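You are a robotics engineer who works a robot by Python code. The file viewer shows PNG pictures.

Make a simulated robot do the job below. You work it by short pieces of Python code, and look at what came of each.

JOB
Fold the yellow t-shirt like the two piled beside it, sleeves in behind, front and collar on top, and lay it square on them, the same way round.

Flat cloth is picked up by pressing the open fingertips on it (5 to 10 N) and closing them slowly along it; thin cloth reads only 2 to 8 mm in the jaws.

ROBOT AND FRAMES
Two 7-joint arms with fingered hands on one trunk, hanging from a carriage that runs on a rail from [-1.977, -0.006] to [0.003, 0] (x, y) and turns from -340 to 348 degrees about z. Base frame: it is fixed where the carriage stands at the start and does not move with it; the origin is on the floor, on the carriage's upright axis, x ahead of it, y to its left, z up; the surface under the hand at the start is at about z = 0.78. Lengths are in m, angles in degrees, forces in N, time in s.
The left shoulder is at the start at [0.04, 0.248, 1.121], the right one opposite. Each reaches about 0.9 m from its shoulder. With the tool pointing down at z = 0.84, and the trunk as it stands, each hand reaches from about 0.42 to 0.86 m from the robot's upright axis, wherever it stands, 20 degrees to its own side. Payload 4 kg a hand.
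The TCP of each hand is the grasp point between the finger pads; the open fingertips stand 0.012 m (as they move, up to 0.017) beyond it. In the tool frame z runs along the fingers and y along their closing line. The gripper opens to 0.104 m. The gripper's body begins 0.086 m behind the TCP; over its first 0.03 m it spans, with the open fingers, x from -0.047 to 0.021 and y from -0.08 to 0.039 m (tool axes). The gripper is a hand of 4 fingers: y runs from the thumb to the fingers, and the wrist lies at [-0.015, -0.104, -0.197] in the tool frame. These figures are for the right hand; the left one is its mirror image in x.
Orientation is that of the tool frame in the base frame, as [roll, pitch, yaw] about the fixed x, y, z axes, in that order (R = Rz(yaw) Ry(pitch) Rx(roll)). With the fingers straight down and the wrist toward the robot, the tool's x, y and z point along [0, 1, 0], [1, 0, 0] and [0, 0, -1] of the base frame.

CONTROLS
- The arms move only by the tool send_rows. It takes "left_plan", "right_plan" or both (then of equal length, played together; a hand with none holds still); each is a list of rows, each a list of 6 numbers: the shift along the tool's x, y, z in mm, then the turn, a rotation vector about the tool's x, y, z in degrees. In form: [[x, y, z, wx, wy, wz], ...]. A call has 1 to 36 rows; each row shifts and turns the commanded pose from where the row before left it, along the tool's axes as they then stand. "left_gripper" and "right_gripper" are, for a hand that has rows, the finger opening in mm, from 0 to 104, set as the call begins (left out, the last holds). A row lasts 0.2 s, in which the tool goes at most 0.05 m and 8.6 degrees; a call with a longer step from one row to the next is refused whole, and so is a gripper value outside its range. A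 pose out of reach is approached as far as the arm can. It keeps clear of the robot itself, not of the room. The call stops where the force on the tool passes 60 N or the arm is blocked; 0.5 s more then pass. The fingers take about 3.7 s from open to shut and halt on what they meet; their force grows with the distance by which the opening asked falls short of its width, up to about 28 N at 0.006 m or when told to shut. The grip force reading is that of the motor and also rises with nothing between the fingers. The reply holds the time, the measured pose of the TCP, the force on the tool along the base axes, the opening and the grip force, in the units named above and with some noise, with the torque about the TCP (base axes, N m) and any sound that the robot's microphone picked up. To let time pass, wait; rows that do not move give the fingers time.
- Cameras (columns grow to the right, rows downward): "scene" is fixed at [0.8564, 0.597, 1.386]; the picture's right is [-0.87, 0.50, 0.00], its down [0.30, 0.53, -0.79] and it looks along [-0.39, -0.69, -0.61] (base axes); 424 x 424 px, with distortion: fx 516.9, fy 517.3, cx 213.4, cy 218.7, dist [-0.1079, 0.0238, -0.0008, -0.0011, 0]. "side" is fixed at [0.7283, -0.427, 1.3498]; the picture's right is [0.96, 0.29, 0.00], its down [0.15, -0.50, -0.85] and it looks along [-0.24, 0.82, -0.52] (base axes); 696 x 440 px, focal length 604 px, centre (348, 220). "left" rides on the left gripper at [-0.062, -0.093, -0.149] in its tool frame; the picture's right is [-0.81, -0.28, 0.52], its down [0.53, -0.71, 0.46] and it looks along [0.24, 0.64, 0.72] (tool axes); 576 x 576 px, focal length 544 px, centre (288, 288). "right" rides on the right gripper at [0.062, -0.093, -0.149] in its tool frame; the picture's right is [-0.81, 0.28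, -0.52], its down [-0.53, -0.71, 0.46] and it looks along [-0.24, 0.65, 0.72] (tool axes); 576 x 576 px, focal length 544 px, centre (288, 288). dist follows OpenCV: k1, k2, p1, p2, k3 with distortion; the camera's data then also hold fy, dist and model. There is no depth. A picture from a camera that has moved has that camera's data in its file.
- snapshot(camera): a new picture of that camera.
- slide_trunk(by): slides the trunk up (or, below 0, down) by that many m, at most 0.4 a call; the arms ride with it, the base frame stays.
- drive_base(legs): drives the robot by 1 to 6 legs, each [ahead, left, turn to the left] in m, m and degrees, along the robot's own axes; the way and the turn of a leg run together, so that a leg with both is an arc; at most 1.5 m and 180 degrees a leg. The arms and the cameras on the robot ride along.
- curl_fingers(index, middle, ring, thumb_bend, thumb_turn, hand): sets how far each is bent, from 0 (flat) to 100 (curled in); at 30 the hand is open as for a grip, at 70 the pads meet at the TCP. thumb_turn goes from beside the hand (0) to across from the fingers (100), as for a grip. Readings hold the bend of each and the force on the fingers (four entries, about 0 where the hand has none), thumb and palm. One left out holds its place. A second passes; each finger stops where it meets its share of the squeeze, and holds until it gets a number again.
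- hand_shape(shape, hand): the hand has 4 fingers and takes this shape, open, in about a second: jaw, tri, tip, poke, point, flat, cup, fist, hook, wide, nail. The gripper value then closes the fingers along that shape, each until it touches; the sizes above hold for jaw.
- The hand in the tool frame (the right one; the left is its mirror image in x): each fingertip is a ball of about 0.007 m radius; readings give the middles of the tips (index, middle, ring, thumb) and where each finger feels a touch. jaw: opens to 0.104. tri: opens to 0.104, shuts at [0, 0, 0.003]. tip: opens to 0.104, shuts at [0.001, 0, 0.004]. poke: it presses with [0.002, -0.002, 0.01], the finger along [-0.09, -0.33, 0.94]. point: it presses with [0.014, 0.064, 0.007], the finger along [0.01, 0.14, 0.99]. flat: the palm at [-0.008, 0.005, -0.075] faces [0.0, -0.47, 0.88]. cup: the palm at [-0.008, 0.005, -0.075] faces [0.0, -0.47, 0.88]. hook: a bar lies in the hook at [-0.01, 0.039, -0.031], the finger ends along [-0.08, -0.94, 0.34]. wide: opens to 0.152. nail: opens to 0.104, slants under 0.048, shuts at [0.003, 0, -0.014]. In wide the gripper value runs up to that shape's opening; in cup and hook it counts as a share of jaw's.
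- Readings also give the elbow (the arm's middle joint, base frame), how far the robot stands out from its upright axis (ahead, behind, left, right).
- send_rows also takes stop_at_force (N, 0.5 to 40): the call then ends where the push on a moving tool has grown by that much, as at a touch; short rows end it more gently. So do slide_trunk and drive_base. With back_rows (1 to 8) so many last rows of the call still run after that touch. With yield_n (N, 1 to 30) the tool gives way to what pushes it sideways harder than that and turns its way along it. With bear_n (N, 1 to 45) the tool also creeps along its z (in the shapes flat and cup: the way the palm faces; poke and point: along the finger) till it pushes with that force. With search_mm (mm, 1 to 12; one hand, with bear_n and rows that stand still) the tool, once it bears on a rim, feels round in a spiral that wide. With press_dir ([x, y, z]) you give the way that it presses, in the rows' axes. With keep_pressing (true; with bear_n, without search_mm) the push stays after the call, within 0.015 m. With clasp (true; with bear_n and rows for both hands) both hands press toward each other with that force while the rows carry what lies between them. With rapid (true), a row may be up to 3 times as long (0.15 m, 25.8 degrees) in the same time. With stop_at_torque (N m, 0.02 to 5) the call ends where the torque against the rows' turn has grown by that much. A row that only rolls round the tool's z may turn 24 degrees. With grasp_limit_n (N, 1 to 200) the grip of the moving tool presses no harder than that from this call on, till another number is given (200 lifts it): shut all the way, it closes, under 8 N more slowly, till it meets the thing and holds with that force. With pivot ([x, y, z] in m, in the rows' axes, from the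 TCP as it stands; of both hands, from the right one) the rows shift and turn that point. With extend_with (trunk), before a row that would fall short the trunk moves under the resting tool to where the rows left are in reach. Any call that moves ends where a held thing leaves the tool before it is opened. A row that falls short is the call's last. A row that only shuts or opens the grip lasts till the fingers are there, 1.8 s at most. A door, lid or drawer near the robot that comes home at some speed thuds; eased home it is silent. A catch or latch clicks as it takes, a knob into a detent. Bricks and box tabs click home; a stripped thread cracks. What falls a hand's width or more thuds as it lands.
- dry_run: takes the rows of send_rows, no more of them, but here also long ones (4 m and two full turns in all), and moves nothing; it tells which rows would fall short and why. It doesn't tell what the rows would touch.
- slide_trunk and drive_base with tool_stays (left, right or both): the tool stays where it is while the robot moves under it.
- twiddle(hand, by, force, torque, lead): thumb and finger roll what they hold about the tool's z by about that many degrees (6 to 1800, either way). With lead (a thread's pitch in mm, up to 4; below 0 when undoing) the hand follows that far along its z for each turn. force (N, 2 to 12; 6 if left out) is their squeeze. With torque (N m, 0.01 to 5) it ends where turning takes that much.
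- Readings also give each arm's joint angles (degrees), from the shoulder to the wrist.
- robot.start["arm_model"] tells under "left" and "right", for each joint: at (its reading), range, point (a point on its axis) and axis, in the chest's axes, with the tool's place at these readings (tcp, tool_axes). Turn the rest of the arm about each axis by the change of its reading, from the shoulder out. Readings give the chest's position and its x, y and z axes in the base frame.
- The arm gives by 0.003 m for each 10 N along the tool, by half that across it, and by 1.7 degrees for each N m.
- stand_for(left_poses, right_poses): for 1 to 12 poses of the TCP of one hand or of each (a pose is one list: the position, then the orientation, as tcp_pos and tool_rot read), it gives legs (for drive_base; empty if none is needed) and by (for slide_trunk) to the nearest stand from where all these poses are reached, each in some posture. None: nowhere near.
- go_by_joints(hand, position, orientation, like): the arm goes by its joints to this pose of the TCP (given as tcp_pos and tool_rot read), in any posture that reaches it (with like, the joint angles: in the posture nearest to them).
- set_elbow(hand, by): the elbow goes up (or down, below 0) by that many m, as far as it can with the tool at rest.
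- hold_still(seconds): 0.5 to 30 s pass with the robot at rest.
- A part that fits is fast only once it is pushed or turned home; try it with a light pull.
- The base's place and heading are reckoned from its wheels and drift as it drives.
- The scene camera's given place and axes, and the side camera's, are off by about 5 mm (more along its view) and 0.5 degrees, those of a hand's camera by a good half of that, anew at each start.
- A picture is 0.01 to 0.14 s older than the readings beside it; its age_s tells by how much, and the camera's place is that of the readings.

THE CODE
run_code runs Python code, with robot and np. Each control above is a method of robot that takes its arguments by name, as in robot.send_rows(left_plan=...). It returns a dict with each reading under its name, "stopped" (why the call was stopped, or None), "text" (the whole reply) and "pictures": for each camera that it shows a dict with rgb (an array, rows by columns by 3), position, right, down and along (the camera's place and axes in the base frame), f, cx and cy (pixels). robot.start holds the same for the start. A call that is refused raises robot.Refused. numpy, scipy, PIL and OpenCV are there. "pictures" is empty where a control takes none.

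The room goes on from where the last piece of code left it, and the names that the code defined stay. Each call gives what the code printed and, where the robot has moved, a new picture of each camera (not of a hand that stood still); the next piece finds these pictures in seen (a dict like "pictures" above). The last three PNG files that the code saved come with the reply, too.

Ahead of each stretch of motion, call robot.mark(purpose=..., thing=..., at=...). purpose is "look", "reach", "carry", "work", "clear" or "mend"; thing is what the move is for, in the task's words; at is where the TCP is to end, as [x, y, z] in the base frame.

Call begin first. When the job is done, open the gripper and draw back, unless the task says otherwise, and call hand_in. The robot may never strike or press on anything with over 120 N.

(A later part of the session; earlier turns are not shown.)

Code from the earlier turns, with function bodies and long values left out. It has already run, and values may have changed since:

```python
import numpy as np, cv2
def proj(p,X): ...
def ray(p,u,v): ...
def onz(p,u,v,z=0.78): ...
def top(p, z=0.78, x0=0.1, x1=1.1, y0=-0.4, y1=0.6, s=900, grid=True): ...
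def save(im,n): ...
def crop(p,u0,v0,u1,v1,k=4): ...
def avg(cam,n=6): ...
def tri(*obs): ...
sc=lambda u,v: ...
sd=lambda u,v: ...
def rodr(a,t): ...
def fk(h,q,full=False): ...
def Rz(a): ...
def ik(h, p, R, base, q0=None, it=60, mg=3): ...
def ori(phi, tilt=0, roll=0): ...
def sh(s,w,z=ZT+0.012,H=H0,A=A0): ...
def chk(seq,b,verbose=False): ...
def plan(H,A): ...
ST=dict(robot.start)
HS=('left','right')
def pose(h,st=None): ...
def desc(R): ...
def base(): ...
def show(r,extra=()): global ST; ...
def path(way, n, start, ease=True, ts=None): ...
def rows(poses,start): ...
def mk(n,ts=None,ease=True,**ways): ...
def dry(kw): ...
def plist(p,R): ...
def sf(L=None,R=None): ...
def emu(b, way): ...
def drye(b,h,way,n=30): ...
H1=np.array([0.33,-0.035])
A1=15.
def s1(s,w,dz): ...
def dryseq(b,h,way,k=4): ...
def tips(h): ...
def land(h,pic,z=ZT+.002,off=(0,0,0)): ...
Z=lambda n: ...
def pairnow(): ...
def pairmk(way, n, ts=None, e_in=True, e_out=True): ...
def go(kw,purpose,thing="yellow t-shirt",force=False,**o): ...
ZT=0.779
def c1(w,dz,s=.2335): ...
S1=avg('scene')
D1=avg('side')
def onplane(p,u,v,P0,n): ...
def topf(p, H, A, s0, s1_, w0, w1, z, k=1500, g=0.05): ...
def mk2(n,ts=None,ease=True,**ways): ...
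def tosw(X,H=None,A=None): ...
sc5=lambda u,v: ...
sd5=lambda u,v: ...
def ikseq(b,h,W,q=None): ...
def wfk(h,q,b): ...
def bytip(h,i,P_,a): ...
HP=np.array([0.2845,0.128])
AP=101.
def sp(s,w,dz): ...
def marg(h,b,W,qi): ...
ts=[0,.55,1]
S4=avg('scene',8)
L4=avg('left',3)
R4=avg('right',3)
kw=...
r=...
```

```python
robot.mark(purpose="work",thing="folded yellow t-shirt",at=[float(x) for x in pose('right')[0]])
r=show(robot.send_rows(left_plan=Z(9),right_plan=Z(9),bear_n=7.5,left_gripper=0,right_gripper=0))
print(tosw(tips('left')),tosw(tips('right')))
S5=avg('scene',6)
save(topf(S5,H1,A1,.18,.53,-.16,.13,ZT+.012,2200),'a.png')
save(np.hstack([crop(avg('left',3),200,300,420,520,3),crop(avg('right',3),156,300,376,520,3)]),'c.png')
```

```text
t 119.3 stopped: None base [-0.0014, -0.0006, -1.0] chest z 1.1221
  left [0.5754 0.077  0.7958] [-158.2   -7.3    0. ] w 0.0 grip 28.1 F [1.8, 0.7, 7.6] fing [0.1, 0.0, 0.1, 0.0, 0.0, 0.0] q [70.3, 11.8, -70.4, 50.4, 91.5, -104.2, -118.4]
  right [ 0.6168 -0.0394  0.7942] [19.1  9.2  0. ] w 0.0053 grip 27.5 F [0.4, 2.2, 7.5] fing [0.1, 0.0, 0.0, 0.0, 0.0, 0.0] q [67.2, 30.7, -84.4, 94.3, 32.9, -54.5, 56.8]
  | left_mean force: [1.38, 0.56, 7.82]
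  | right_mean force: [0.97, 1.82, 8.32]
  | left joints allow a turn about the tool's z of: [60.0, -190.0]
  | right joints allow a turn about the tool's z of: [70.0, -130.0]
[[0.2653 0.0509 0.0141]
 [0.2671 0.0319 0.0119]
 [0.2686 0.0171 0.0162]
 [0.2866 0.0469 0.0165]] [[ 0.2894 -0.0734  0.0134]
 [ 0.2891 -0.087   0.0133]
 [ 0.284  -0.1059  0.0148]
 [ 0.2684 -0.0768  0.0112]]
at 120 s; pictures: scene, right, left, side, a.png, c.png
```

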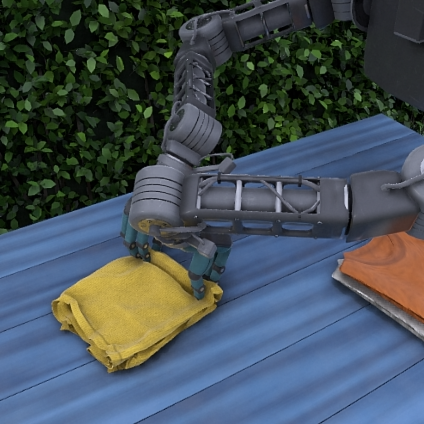

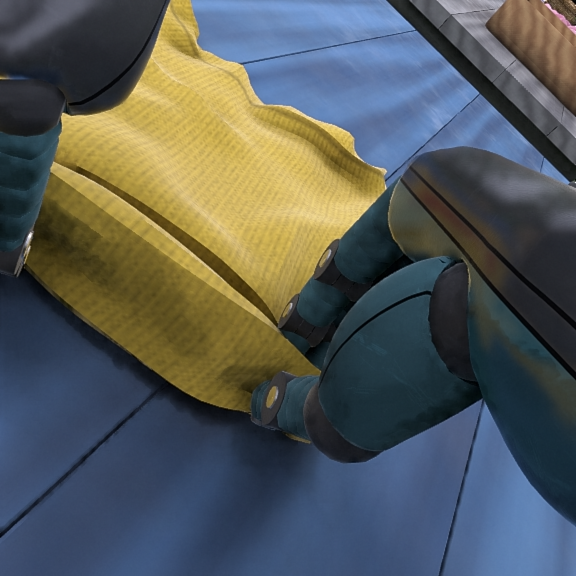

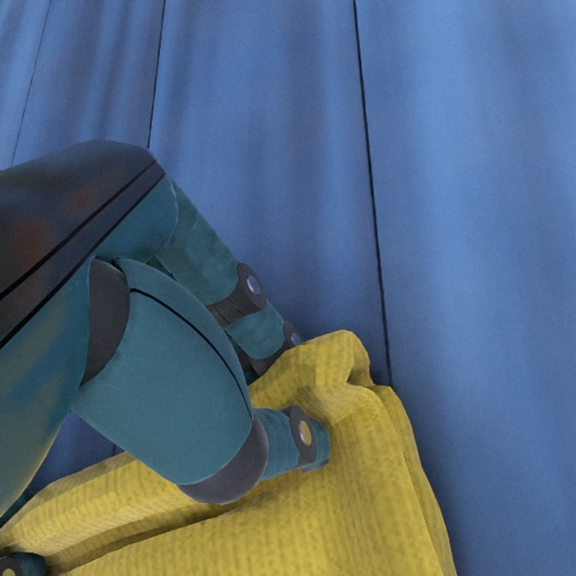

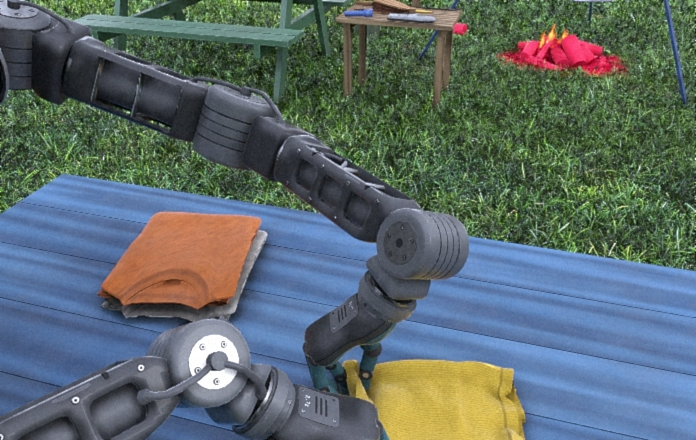

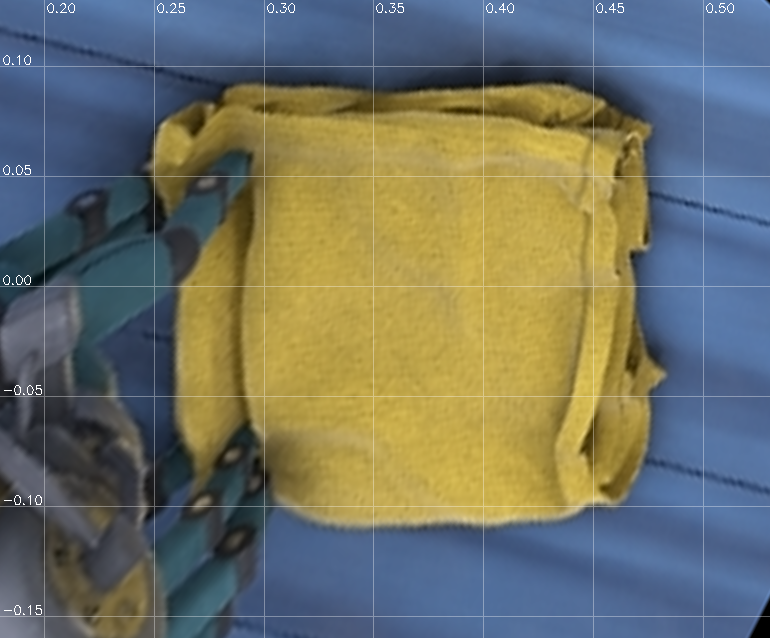

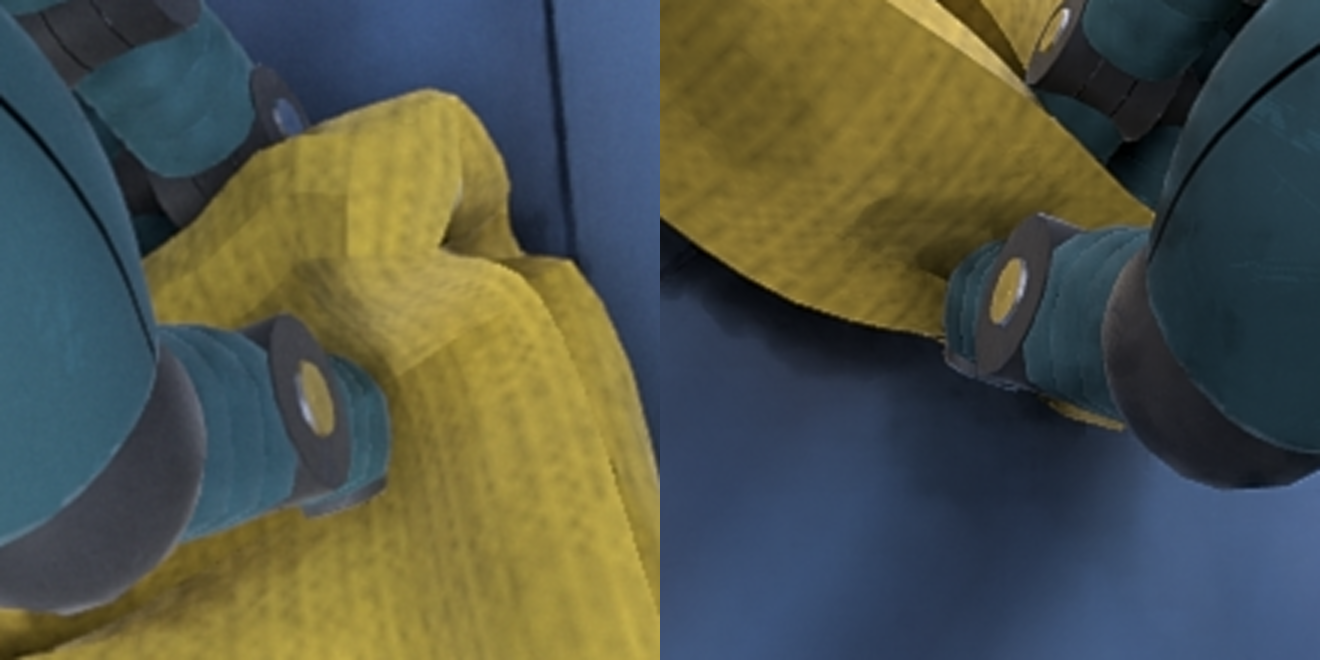

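```python
c0=pairnow();print(c0)
kw=pairmk([[c0[0]+.004,c0[1],.90,c0[3],.1235,0,-157,-4,0,19,5,0],[c0[0]-.012,c0[1]-.01,1.04,c0[3]+2,.1235,0,-154,0,0,21,0,0]],18)
r=go(kw,'carry',thing="folded yellow t-shirt")
```

```text
[   0.5961    0.0188    0.795   109.579     0.1235    0.0016 -158.2      -7.3       0.       19.1       9.2       0.    ]
left end [0.5614 0.0662 1.04  ] max step mm 15.8 deg 0.6
right end [ 0.6068 -0.0486  1.04  ] max step mm 15.7 deg 0.6
t 123.9 stopped: None base [-0.0014, -0.0006, -1.0] chest z 1.1215
  left [0.5597 0.0668 1.035 ] [-153.9    0.2   -0.3] w 0.0 grip 28.1 F [0.2, -0.3, -0.5] fing [0.1, 0.1, 0.0, 0.0, 0.0, 0.1] q [97.1, 12.4, -83.0, 47.7, 125.8, -115.2, -105.3]
  right [ 0.6062 -0.0501  1.0352] [20.6 -0.6  0.1] w 0.0047 grip 28.2 F [0.4, 0.6, -0.6] fing [0.1, 0.1, 0.1, 0.0, 0.1, 0.0] q [89.7, 28.2, -72.6, 91.6, 66.7, -79.3, 40.2]
  | left joints allow a turn about the tool's z of: [10.0, -190.0]
  | right joints allow a turn about the tool's z of: [70.0, -110.0]
at 124 s; pictures: scene, right, left, side
```

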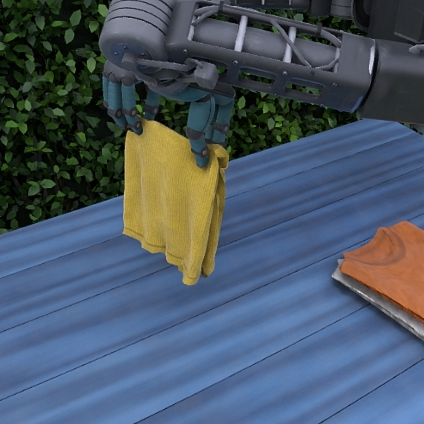

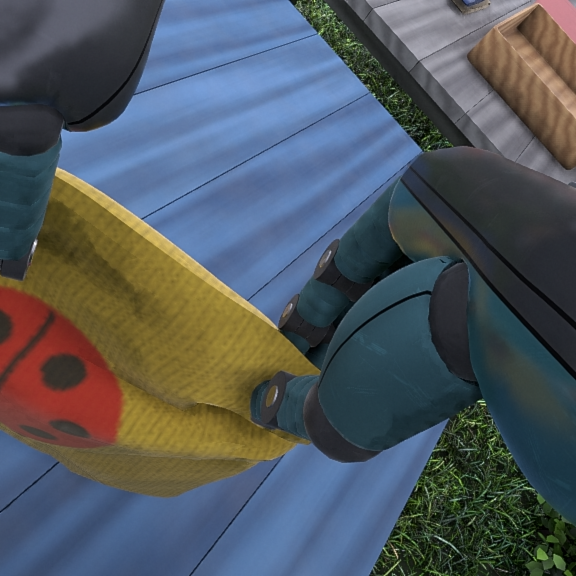

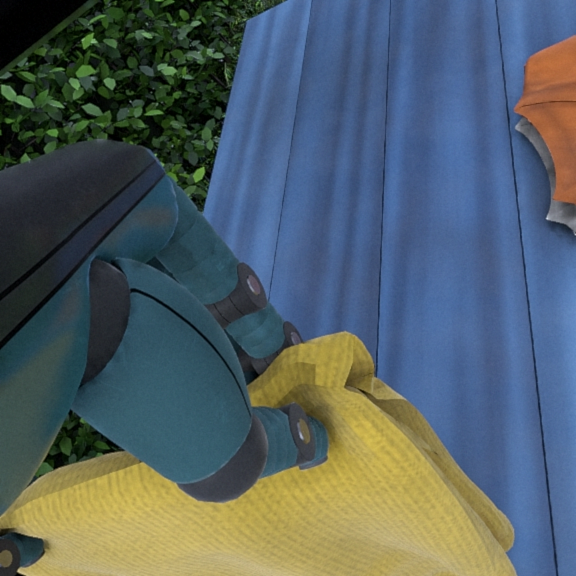

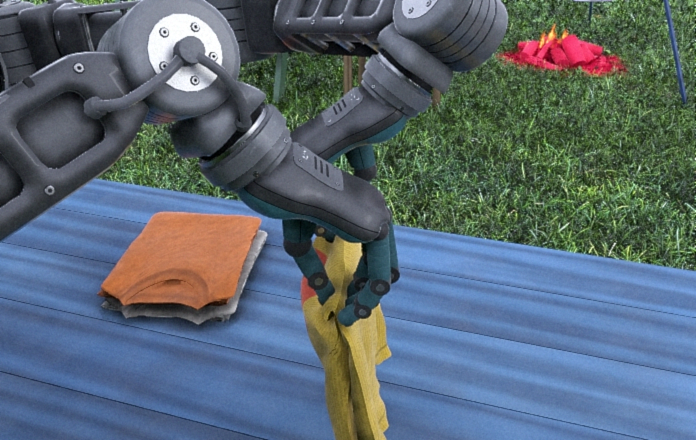

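```python
rot=62
wp=[.40,-.005,1.04,109.6+rot,.1235,0,-158+rot,0,0,19+rot,0,0]
def pairpose(w):
    w=np.array(w,float);d=.5*np.r_[w[4]*np.cos(np.radians(w[3])),w[4]*np.sin(np.radians(w[3])),w[5]]
    return (w[:3]+d,tuple(w[6:9])),(w[:3]-d,tuple(w[9:12]))
for i,h in enumerate(HS):
    q=np.array(ST[h+'_joint angles']);p,a=pairpose(wp)[i]
    for b in ((0,-1,1.12),(-.11,-1,1.12),(-.11,15,1.12),(-.11,32,1.12)):
        q,e,pts=ik(h,p,ori(*a),b,q,it=150);print(h,b,q.round(0),round(e*1e3,1))
kw=pairmk([wp],20)
r=go(kw,'carry',thing="folded yellow t-shirt")
```

```text
left (0, -1, 1.12) [105.  44. -85. 125. 117. -60. -15.] 0.0
left (-0.11, -1, 1.12) [102.  38. -86. 103. 120. -66. -31.] 0.0
left (-0.11, 15, 1.12) [100.  15. -84.  87. 123. -70. -40.] 0.1
left (-0.11, 32, 1.12) [100.  -9. -83.  67. 126. -76. -52.] 0.2
right (0, -1, 1.12) [ 84.  34. -64. 106.  98. -76. -11.] 0.0
right (-0.11, -1, 1.12) [ 86.  24. -65.  79.  99. -79. -28.] 0.1
right (-0.11, 15, 1.12) [ 82.  49. -61.  97.  99. -78. -19.] 0.1
right (-0.11, 32, 1.12) [ 76.  79. -56. 113. 105. -74. -15.] 0.0
left end [0.3389 0.004  1.04  ] max step mm 13.7 deg 3.2
right end [ 0.4611 -0.014   1.04  ] max step mm 9.7 deg 3.4
t 128.8 stopped: None base [-0.0014, -0.0006, -1.0] chest z 1.1225
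  left [0.339  0.0034 1.0399] [-95.8   0.4  -0. ] w 0.0 grip 27.4 F [0.2, 0.1, -0.4] fing [0.1, 0.0, 0.0, 0.1, 0.1, 0.0] q [103.7, 44.8, -84.1, 125.1, 115.8, -60.5, -14.6]
  right [ 0.461  -0.0143  1.0391] [81.1  0.3 -0.1] w 0.0037 grip 28.0 F [0.7, 0.5, -0.5] fing [0.0, 0.0, 0.0, 0.0, 0.1, 0.0] q [81.6, 33.4, -62.6, 105.8, 96.4, -77.2, -11.1]
  | left joints allow a turn about the tool's z of: [90.0, -180.0]
  | right joints allow a turn about the tool's z of: [70.0, -150.0]
at 129 s; pictures: scene, right, left, side
```

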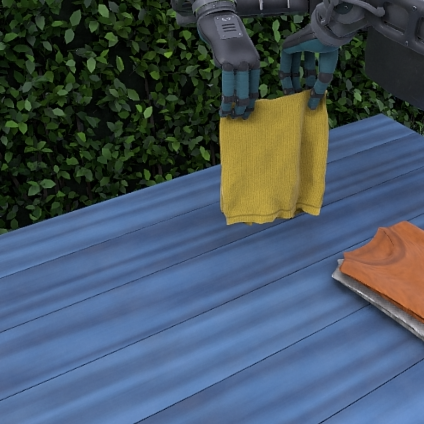

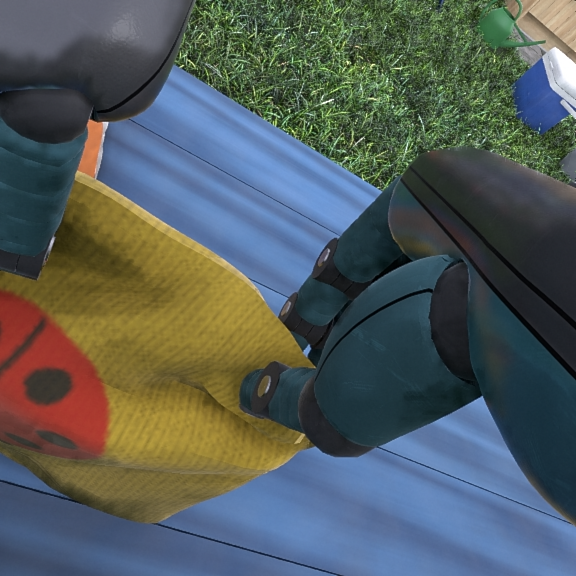

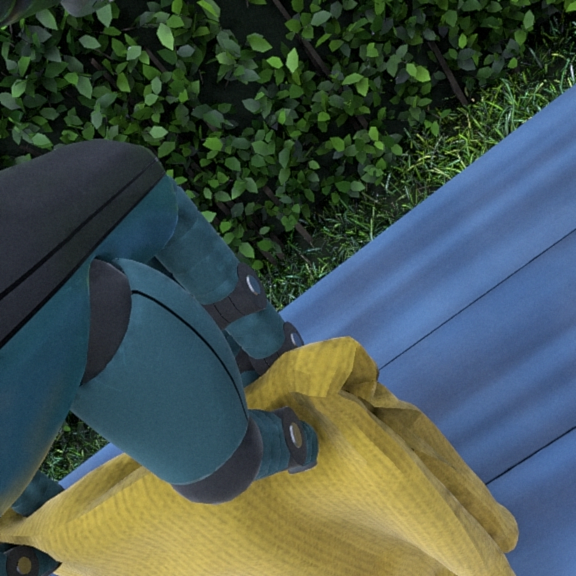

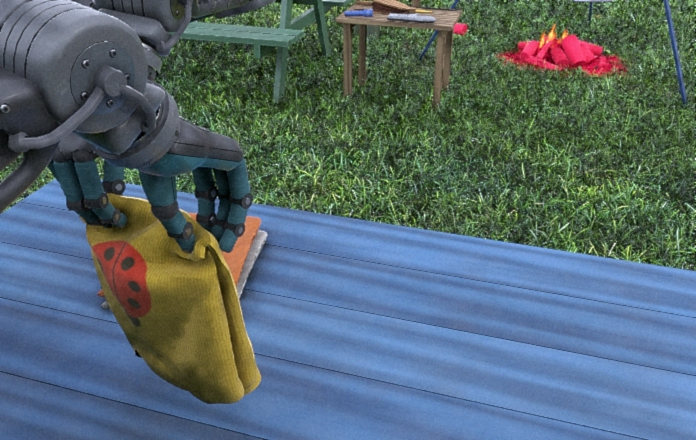

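```python
print(ST['left_fingertips'],ST['right_fingertips'])
robot.mark(purpose="carry",thing="folded yellow t-shirt",at=[float(x) for x in sp(.22,-.062,.02)])
r=show(robot.drive_base(legs=[[-0.11,-0.002,0],[0,0,32.0]],tool_stays="both"))
print(ST['left_fingertips'],ST['right_fingertips'])
```

```text
[[-0.0062, 0.0004, 0.0032], [0.0128, 0.0011, 0.0048], [0.0275, 0.0008, 0.001], [0.0037, -0.0186, 0.0019]] [[0.0048, 0.0129, 0.0058], [-0.0105, 0.0088, 0.0028], [-0.0271, 0.0047, 0.001], [0.0075, -0.0052, 0.0013]]
t 136.6 stopped: None base [-0.1071, -0.0028, 31.1] chest z 1.1233
  left [0.3392 0.0051 1.0404] [-95.4   0.4  -0.1] w 0.0 grip 28.0 F [-0.1, 0.1, -0.6] fing [0.0, 0.0, 0.1, 0.0, 0.0, 0.0] q [98.2, -6.9, -81.3, 69.0, 123.4, -75.6, -50.6]
  right [ 0.4608 -0.0126  1.0388] [81.7  0.3 -0.1] w 0.0034 grip 27.9 F [0.1, 0.3, -0.2] fing [0.1, 0.1, 0.0, 0.1, 0.0, 0.1] q [72.5, 77.0, -52.6, 112.4, 103.9, -74.2, -15.3]
[[-0.0062, 0.0004, 0.0032], [0.0128, 0.0011, 0.0048], [0.0275, 0.0008, 0.001], [0.0037, -0.0186, 0.0019]] [[0.0028, 0.013, 0.0048], [-0.0116, 0.0075, 0.0027], [-0.0271, 0.0047, 0.001], [0.0053, -0.0054, 0.0026]]
at 137 s; pictures: scene, side
```

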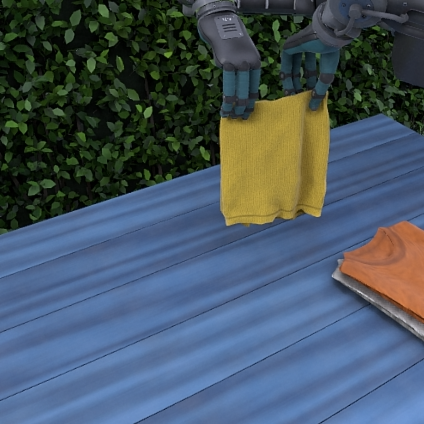

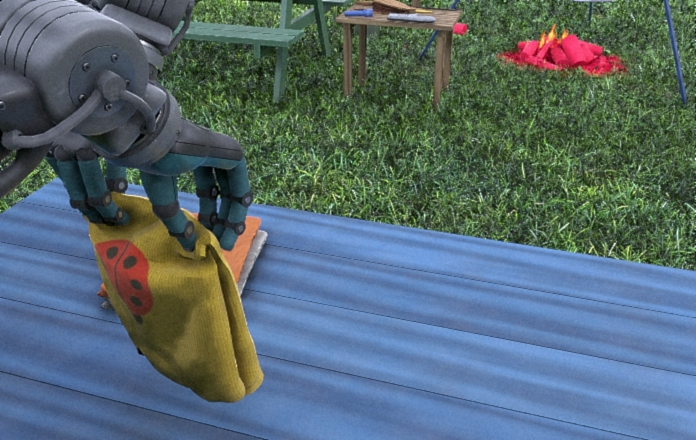

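```python
S6=avg('scene',6);D6=avg('side',6)
rs=robot.snapshot(camera='scene');print([k for k in rs if k not in('text','pictures')][:6])
def marktips(p,k,u0,v0,u1,v1):
    im=crop(p,u0,v0,u1,v1,k).copy()
    for h in HS:
        for t in tips(h):
            uv,_=proj(p,t);cv2.circle(im,(int((uv[0]-u0+.5)*k),int((uv[1]-v0+.5)*k)),4,(255,0,0),-1)
    return im
save(marktips(S6,5,190,50,360,240),'a.png');save(marktips(D6,4,50,150,300,420),'b.png')
print(pairnow(),tips('left'),tips('right'))
```

```text
['stopped', 'taken']
[  0.4     -0.0037   1.0396 171.7182   0.1229   0.0016 -95.3993   0.4     -0.1     81.7005   0.3     -0.1   ] [[0.333  0.0053 1.0372]
 [0.3518 0.0028 1.0356]
 [0.3665 0.0017 1.0394]
 [0.3446 0.0233 1.0384]] [[ 0.4599  0.0007  1.0341]
 [ 0.4734 -0.0068  1.0362]
 [ 0.4883 -0.0119  1.0379]
 [ 0.4548 -0.0172  1.0362]]
at 137 s; pictures: a.png, b.png
```

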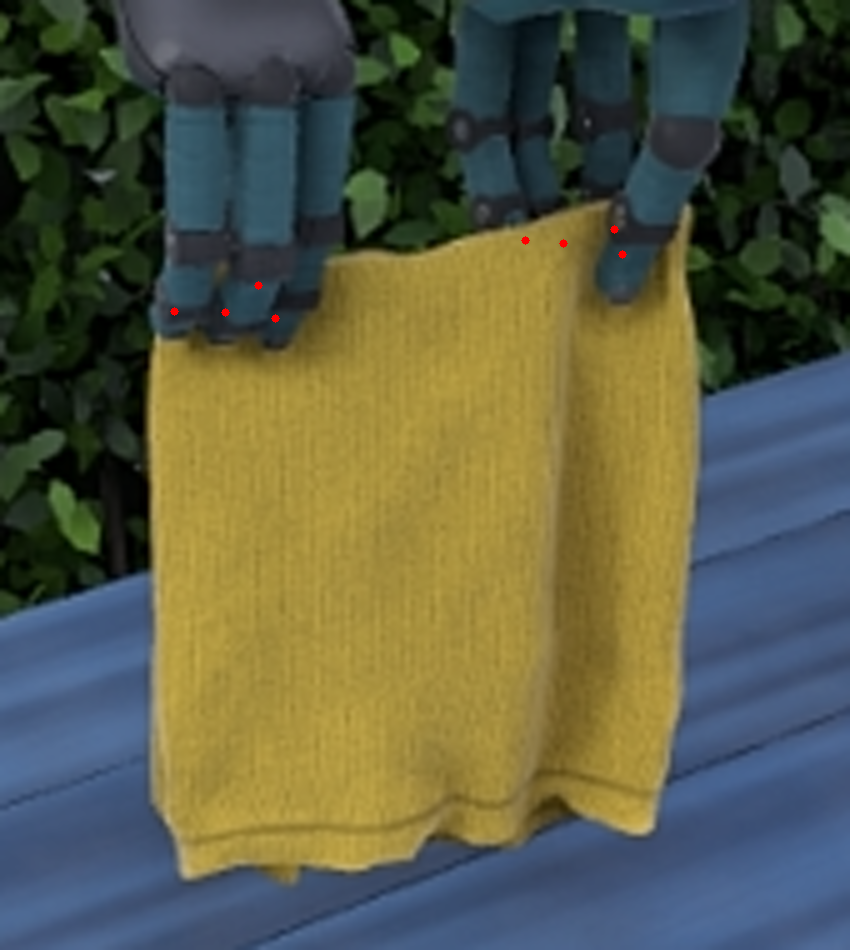

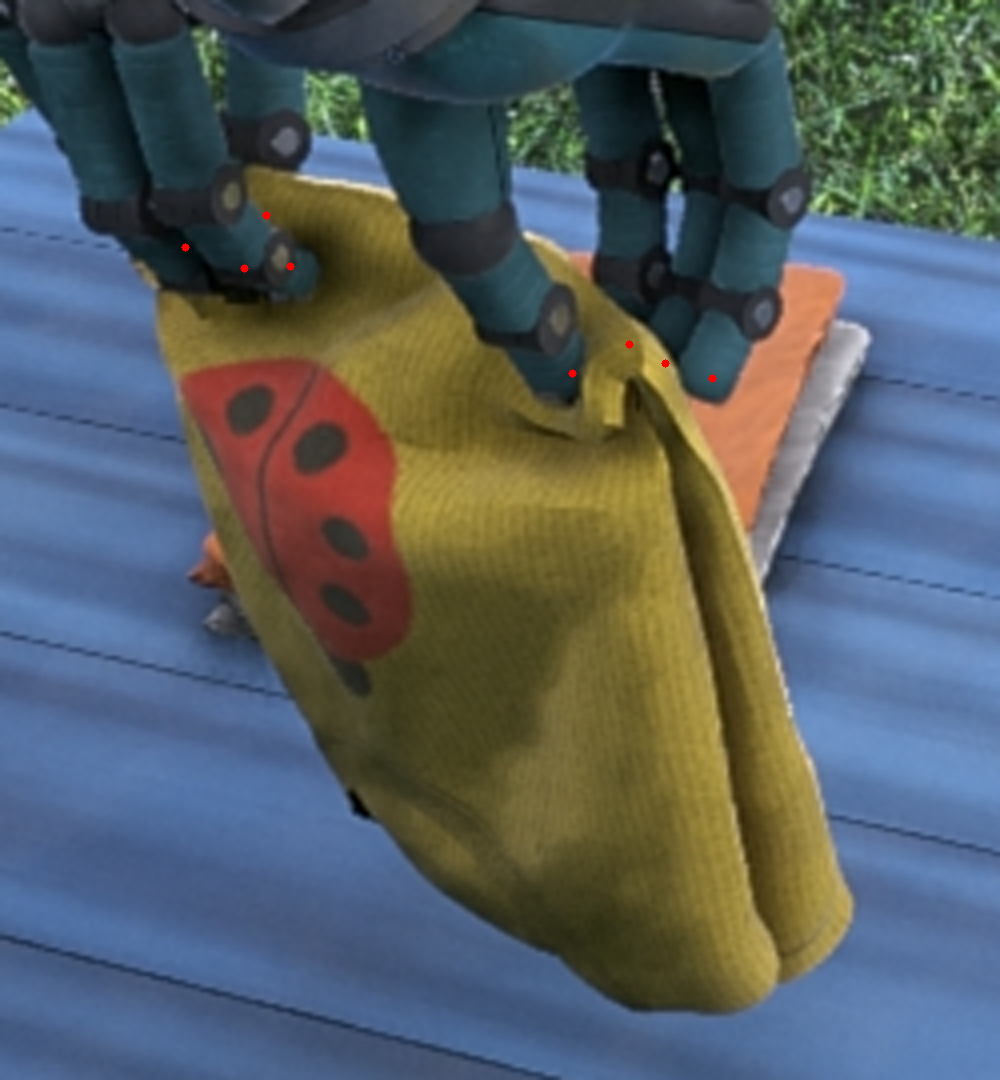

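```python
c0=pairnow();nn=np.array([np.cos(np.radians(77)),np.sin(np.radians(77)),0])
zs=[onplane(S6,190+u/5,50+v/5,c0[:3]+.012*nn,nn) for u,v in ((185,878),(400,862),(652,830))];print(np.array(zs))
Lh=c0[2]-np.mean([z[2] for z in zs]);print('hanging length',Lh)
WC=-.007
def lp(s,dz,w=WC,rot=86.,t=0.): return list(sp(s,w,dz))+[109.6+rot,.124,.003,-158+rot,t,0,19+rot,-t,0]
if .18<Lh<.225:
    o=Lh-.2
    kw=pairmk([lp(-.125,.208+o,-.035,78),lp(-.078,.176+o,t=4),lp(-.015,.153+o/2,t=9),lp(.05,.122,t=14)],28)
    r=go(kw,'carry',thing="folded yellow t-shirt")
```

```text
[[ 0.4808 -0.0101  0.817 ]
 [ 0.4004  0.0085  0.8054]
 [ 0.3004  0.0316  0.7973]]
hanging length 0.23302878434269303
at 137 s; pictures: none, as the robot has not moved
```

```python
a5=lambda u,v:(S6,190+(u+.5)/5-.5,50+(v+.5)/5-.5)
b4=lambda u,v:(D6,50+(u+.5)/4-.5,150+(v+.5)/4-.5)
for a,b_ in (((185,878),(850,915)),((160,812),(790,980)),((155,795),(770,990)),((622,288),(262,225)),((176,322),(712,382))):
    X,e=tri(a5(*a),b4(*b_));print(X,e,'ahead of hands %.3f'%((X-c0[:3])@nn),'below %.3f'%(c0[2]-X[2]))
save(np.hstack([avg('left',2)['rgb'],avg('right',2)['rgb']]),'a.png')
```

```text
[0.4961 0.0137 0.8406] [0.0002, 0.0002] ahead of hands 0.039 below 0.199
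[ 0.4902 -0.0161  0.8454] [0.0017, 0.0017] ahead of hands 0.008 below 0.194
[ 0.4879 -0.0229  0.8478] [0.0014, 0.0014] ahead of hands 0.001 below 0.192
[0.3426 0.0257 1.0305] [0.0037, 0.0037] ahead of hands 0.016 below 0.009
[ 0.4878 -0.0105  1.0352] [0.0007, 0.0007] ahead of hands 0.013 below 0.004
at 137 s; pictures: a.png
```

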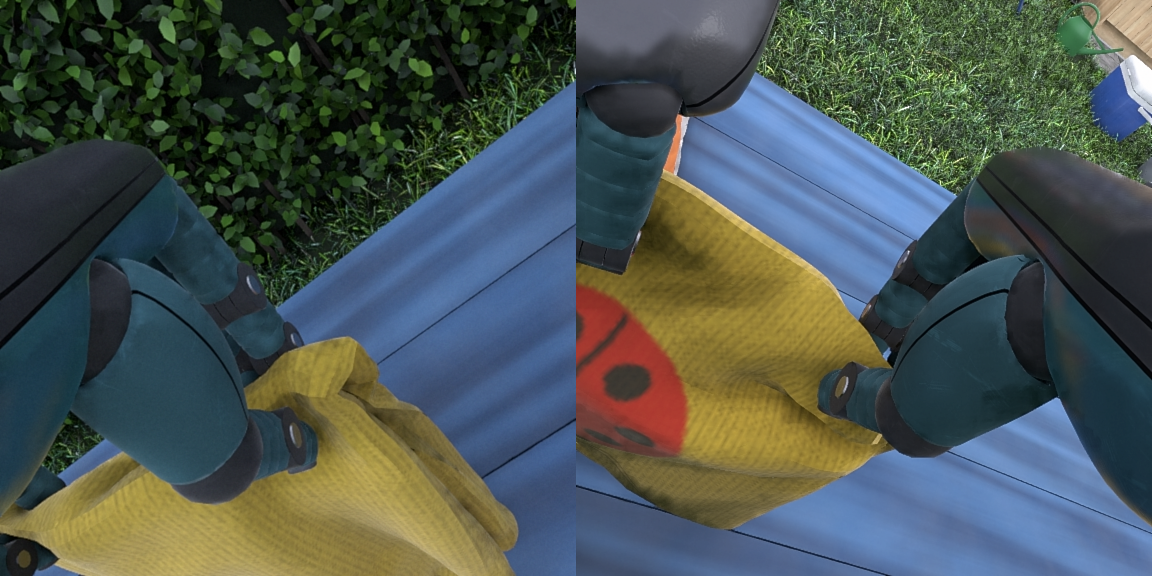

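```python
kw=pairmk([lp(-.138,.208,-.04,77,6),lp(-.108,.179,t=12),lp(-.03,.160,t=15),lp(.05,.126,t=18)],30)
r=go(kw,'carry',thing="folded yellow t-shirt")
```

```text
left end [0.2221 0.1617 0.9335] max step mm 12.3 deg 2.4
right end [0.3415 0.1951 0.9305] max step mm 12.3 deg 2.4
t 143.8 stopped: None base [-0.1071, -0.0028, 31.1] chest z 1.123
  left [0.222  0.1626 0.9335] [-72.3  18.    0. ] w 0.0 grip 27.9 F [0.0, -0.4, -0.5] fing [0.1, 0.1, 0.1, 0.0, 0.0, 0.1] q [83.9, 43.8, -89.0, 118.0, 120.0, -43.7, -44.9]
  right [0.3418 0.1955 0.9302] [105.1 -18.3  -0.1] w 0.0028 grip 27.6 F [0.5, 0.3, 0.0] fing [0.1, 0.0, 0.0, 0.0, 0.0, 0.1] q [76.5, 33.5, -69.8, 102.0, 84.0, -86.0, -8.3]
  | left joints allow a turn about the tool's z of: [90.0, -20.0]
  | right joints allow a turn about the tool's z of: [70.0, -140.0]
at 144 s; pictures: scene, right, left, side
```

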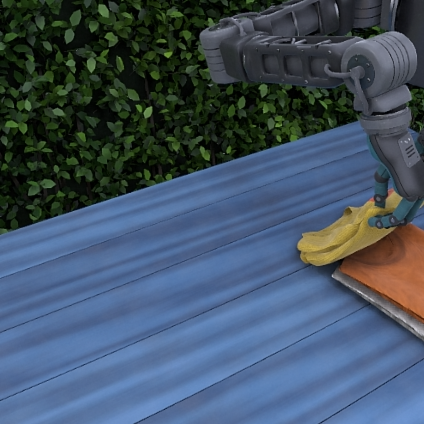

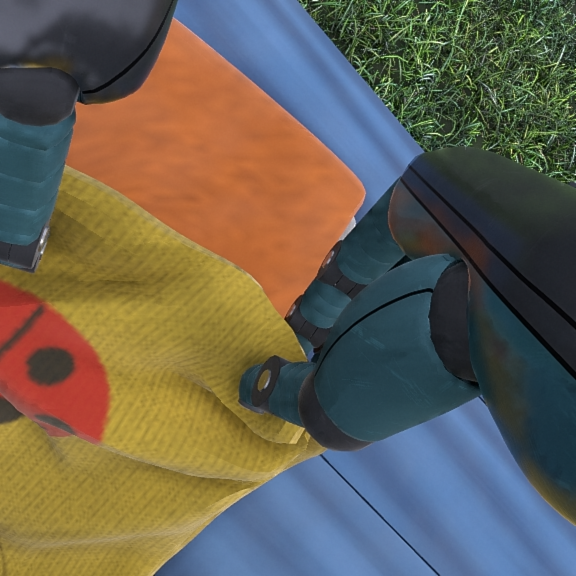

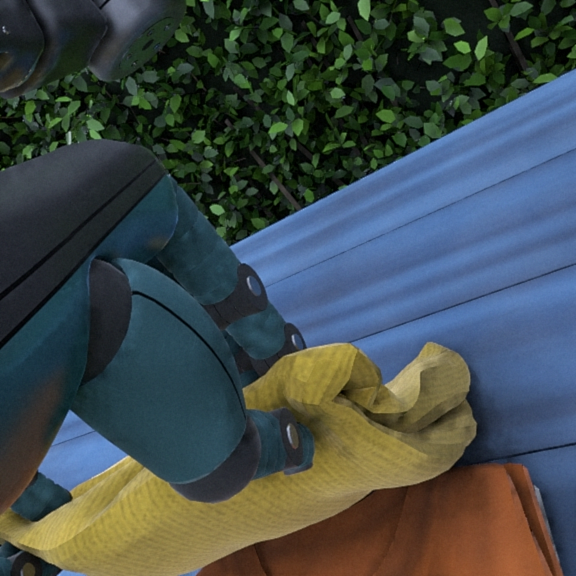

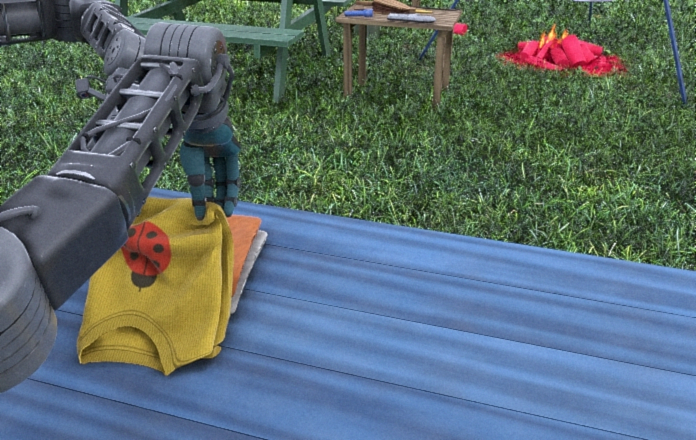

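```python
S7=avg('scene',8);D7=avg('side',8);L7=avg('left',3);R7=avg('right',3)
save(np.hstack([crop(S7,284,185,424,325,5),crop(D7,65,190,275,400,700/210)[:700]]),'a.png')
save(np.hstack([topf(p,HP,AP,-.1,.3,-.15,.15,z,1300) for p,z in ((R7,.806),(L7,.806),(S7,.803))]),'b.png')
save(np.hstack([topf(D1,HP,AP,-.1,.3,-.15,.15,.805,1600),topf(D7,HP,AP,-.1,.3,-.15,.15,.795,1600)]),'c.png')
```

```text
at 149 s; pictures: a.png, b.png, c.png
```

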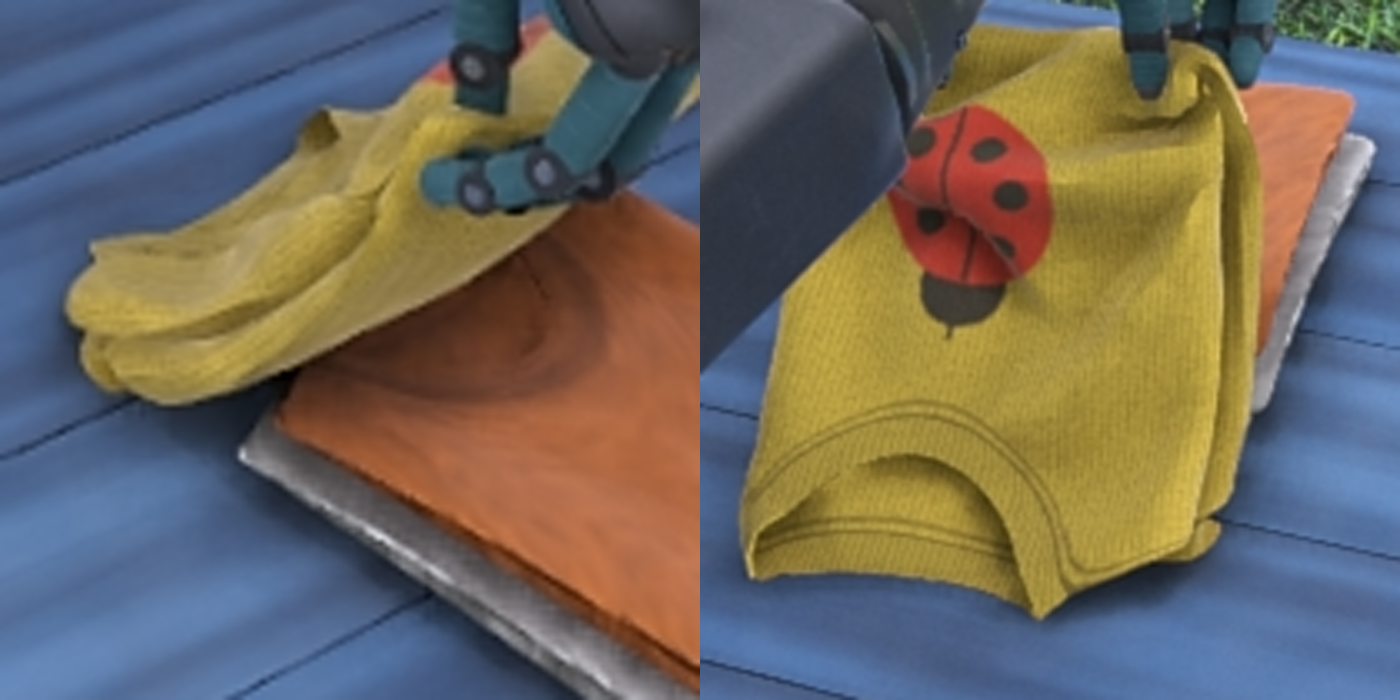

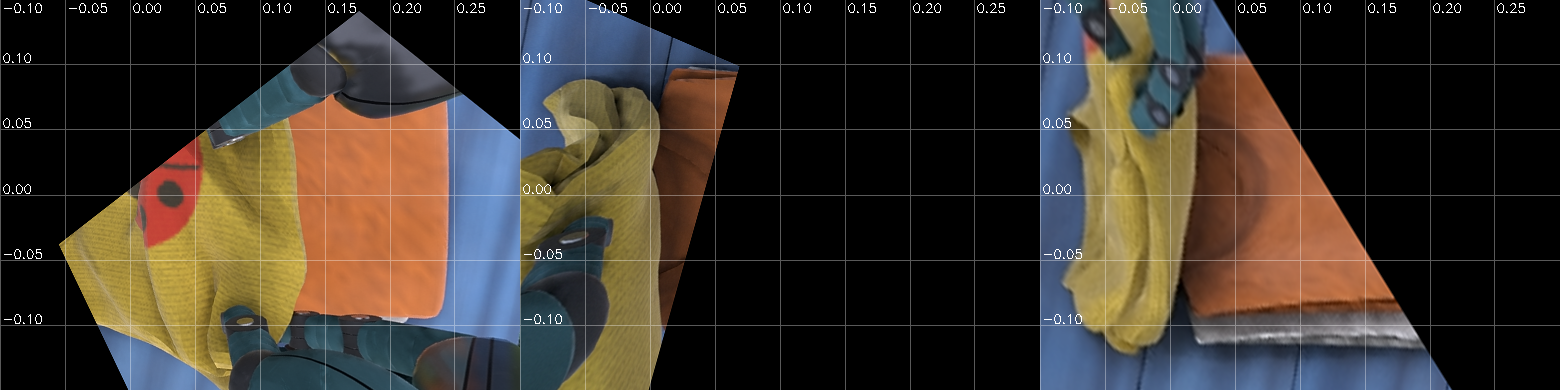

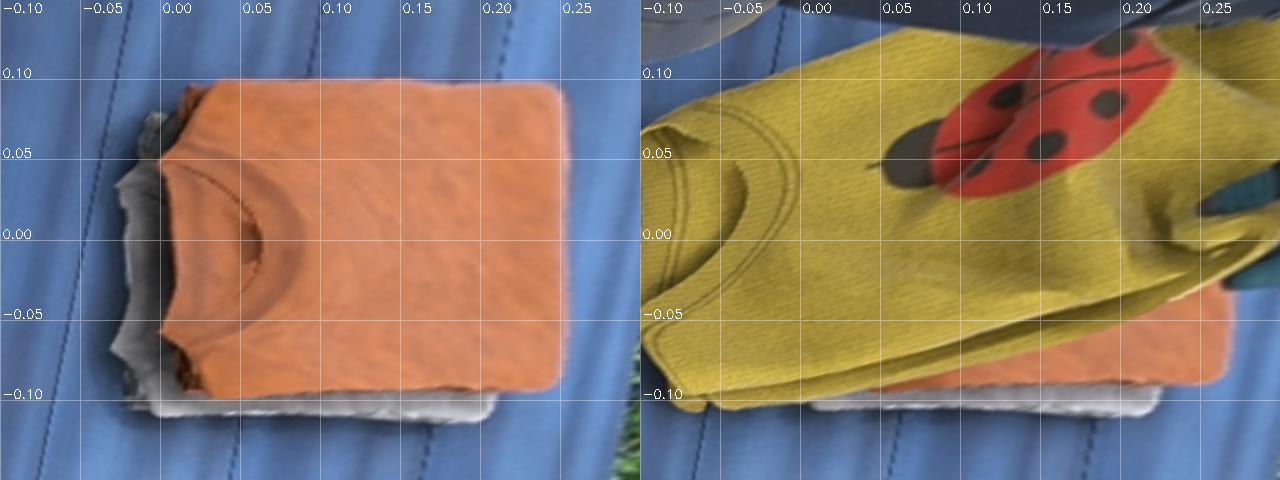

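```python
WC=.004
kw=pairmk([lp(.125,.078,WC,t=23),lp(.192,.038,WC,t=27)],18)
r=go(kw,'carry',thing="folded yellow t-shirt")
S8=avg('scene',6);D8=avg('side',6)
save(np.hstack([crop(S8,284,185,424,325,5),crop(D8,75,160,285,370,700/210)[:700]]),'a.png')
save(np.hstack([topf(D8,HP,AP,-.08,.3,-.15,.15,.818,1600),topf(S8,HP,AP,-.08,.3,-.15,.15,.818,1600)]),'c.png')
```

```text
left end [0.1842 0.299  0.8455] max step mm 10.6 deg 0.6
right end [0.3037 0.3324 0.8425] max step mm 10.6 deg 0.6
t 154.8 stopped: None base [-0.1071, -0.0028, 31.1] chest z 1.1235
  left [0.1842 0.2976 0.8471] [-72.1  27.2   0.2] w 0.0 grip 27.8 F [0.3, -2.2, 3.0] fing [0.0, 0.0, 0.0, 0.0, 0.0, 0.0] q [63.0, 60.5, -81.0, 108.1, 138.0, -54.4, -83.5]
  right [0.3042 0.3312 0.8437] [104.9 -26.6   0.2] w 0.0028 grip 28.2 F [0.8, -2.1, 2.6] fing [0.0, 0.0, 0.0, 0.0, 0.0, 0.1] q [76.3, 4.0, -79.7, 69.8, 75.9, -83.6, -9.8]
  | left joints allow a turn about the tool's z of: [100.0, -40.0]
  | right joints allow a turn about the tool's z of: [70.0, -50.0]
at 155 s; pictures: scene, right, left, side, a.png, c.png
```

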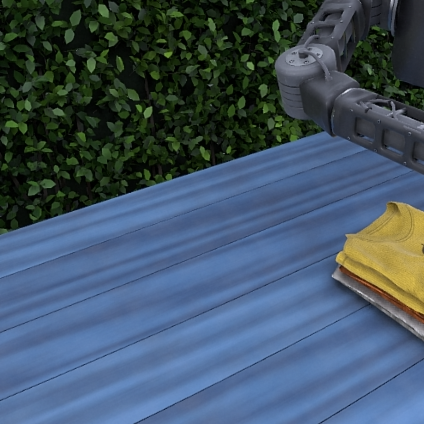

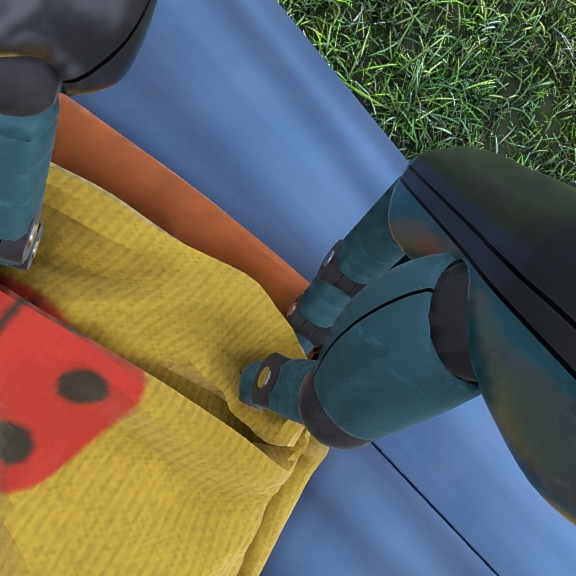

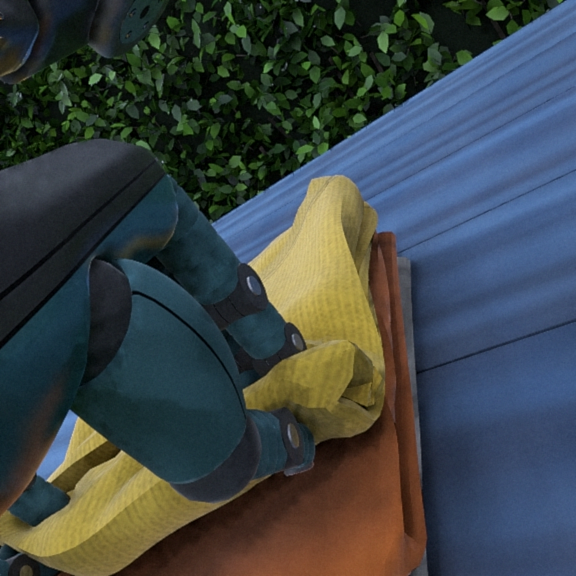

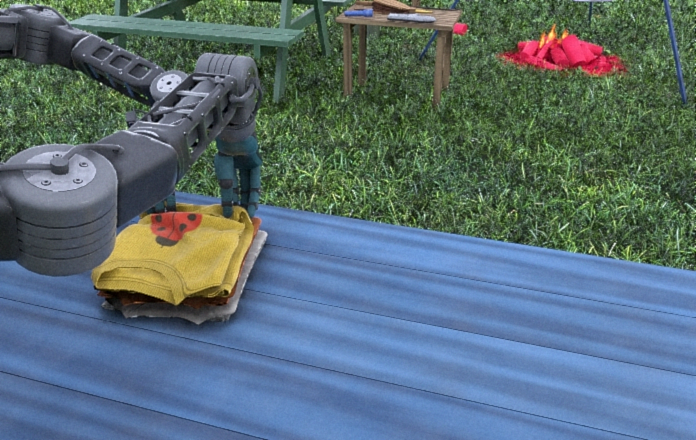

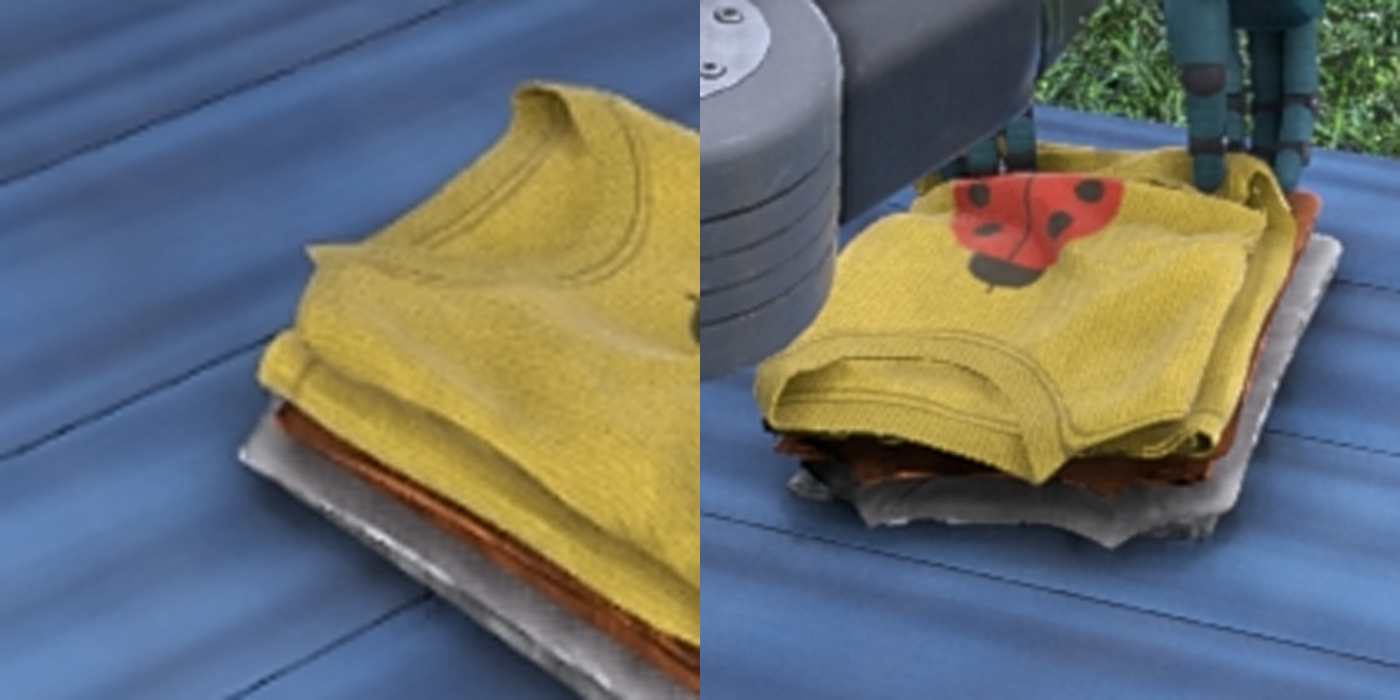

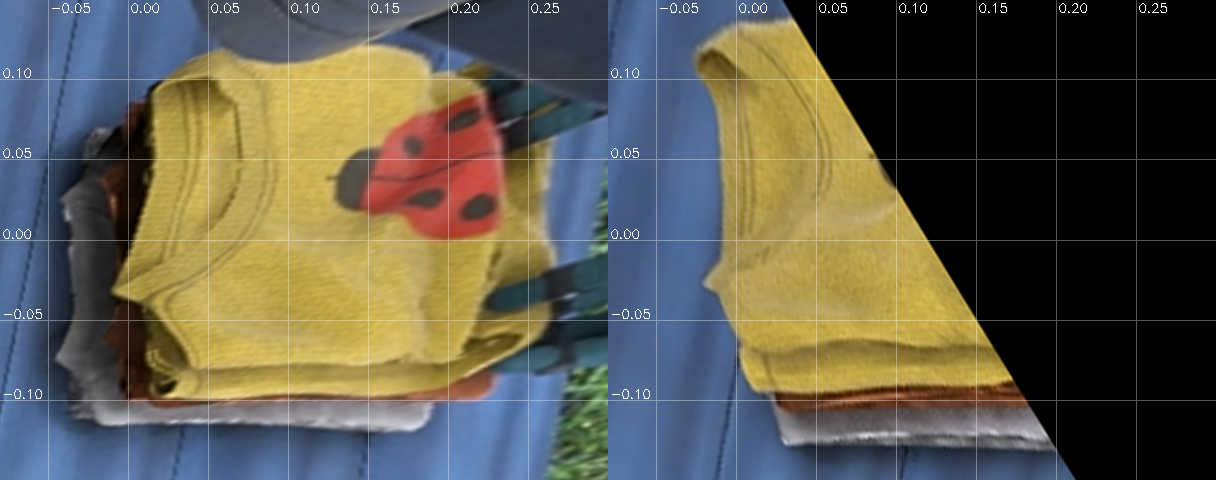

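```python
def top_(X):
    X=np.atleast_2d(X);return np.c_[(X[:,:2]-HP)@Rz(AP)[:2,:2],X[:,2]]
e5=lambda u,v,p=None:(p or S8,284+(u+.5)/5-.5,185+(v+.5)/5-.5)
f3=lambda u,v,p=None:(p or D8,75+(u-700+.5)*.3-.5,160+(v+.5)*.3-.5)
for n,a,b_ in (('collar tip R',(310,247),(1037,483)),('collar tip L',(520,90),(772,428)),('hem corner R',(262,378),(1208,452)),('bug antenna',(690,297),(988,292)),('grey corner',(240,457),(1232,510)),('orange corner',(277,420),(1222,470)),('neck front',(640,215),(930,335))):
    X,e=tri(e5(*a),f3(*b_));print(n,top_(X),e)
print(top_(tips('left')),top_(tips('right')))
L8=avg('left',3);R8=avg('right',3)
save(np.hstack([topf(R8,HP,AP,-.05,.3,-.15,.15,.81,1700),topf(L8,HP,AP,-.05,.3,-.15,.15,.81,1700)]),'a.png')
d=np.abs(S8['rgb'].astype(int)-S1['rgb']).sum(2);save(np.hstack([crop(S1,320,250,424,350,5),crop(S8,320,250,424,350,5)]),'b.png')
```

```text
collar tip R [[-0.0154 -0.0344  0.8239]] [0.0008, 0.0008]
collar tip L [[-0.0096  0.0777  0.84  ]] [0.0016, 0.0016]
hem corner R [[ 0.0141 -0.0972  0.8212]] [0.0008, 0.0008]
bug antenna [[0.0948 0.0244 0.8395]] [0.0006, 0.0006]
grey corner [[ 0.0152 -0.1035  0.79  ]] [0.0014, 0.0014]
orange corner [[ 0.022  -0.0981  0.807 ]] [0.0027, 0.0027]
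neck front [[0.0616 0.0406 0.8417]] [0.0045, 0.0045]
[[0.1838 0.0716 0.8442]
 [0.183  0.0531 0.8439]
 [0.1869 0.0377 0.8474]
 [0.2023 0.0633 0.837 ]] [[ 0.2059 -0.054   0.8331]
 [ 0.2013 -0.0695  0.8382]
 [ 0.201  -0.0848  0.8406]
 [ 0.1908 -0.0497  0.8437]]
at 155 s; pictures: a.png, b.png
```

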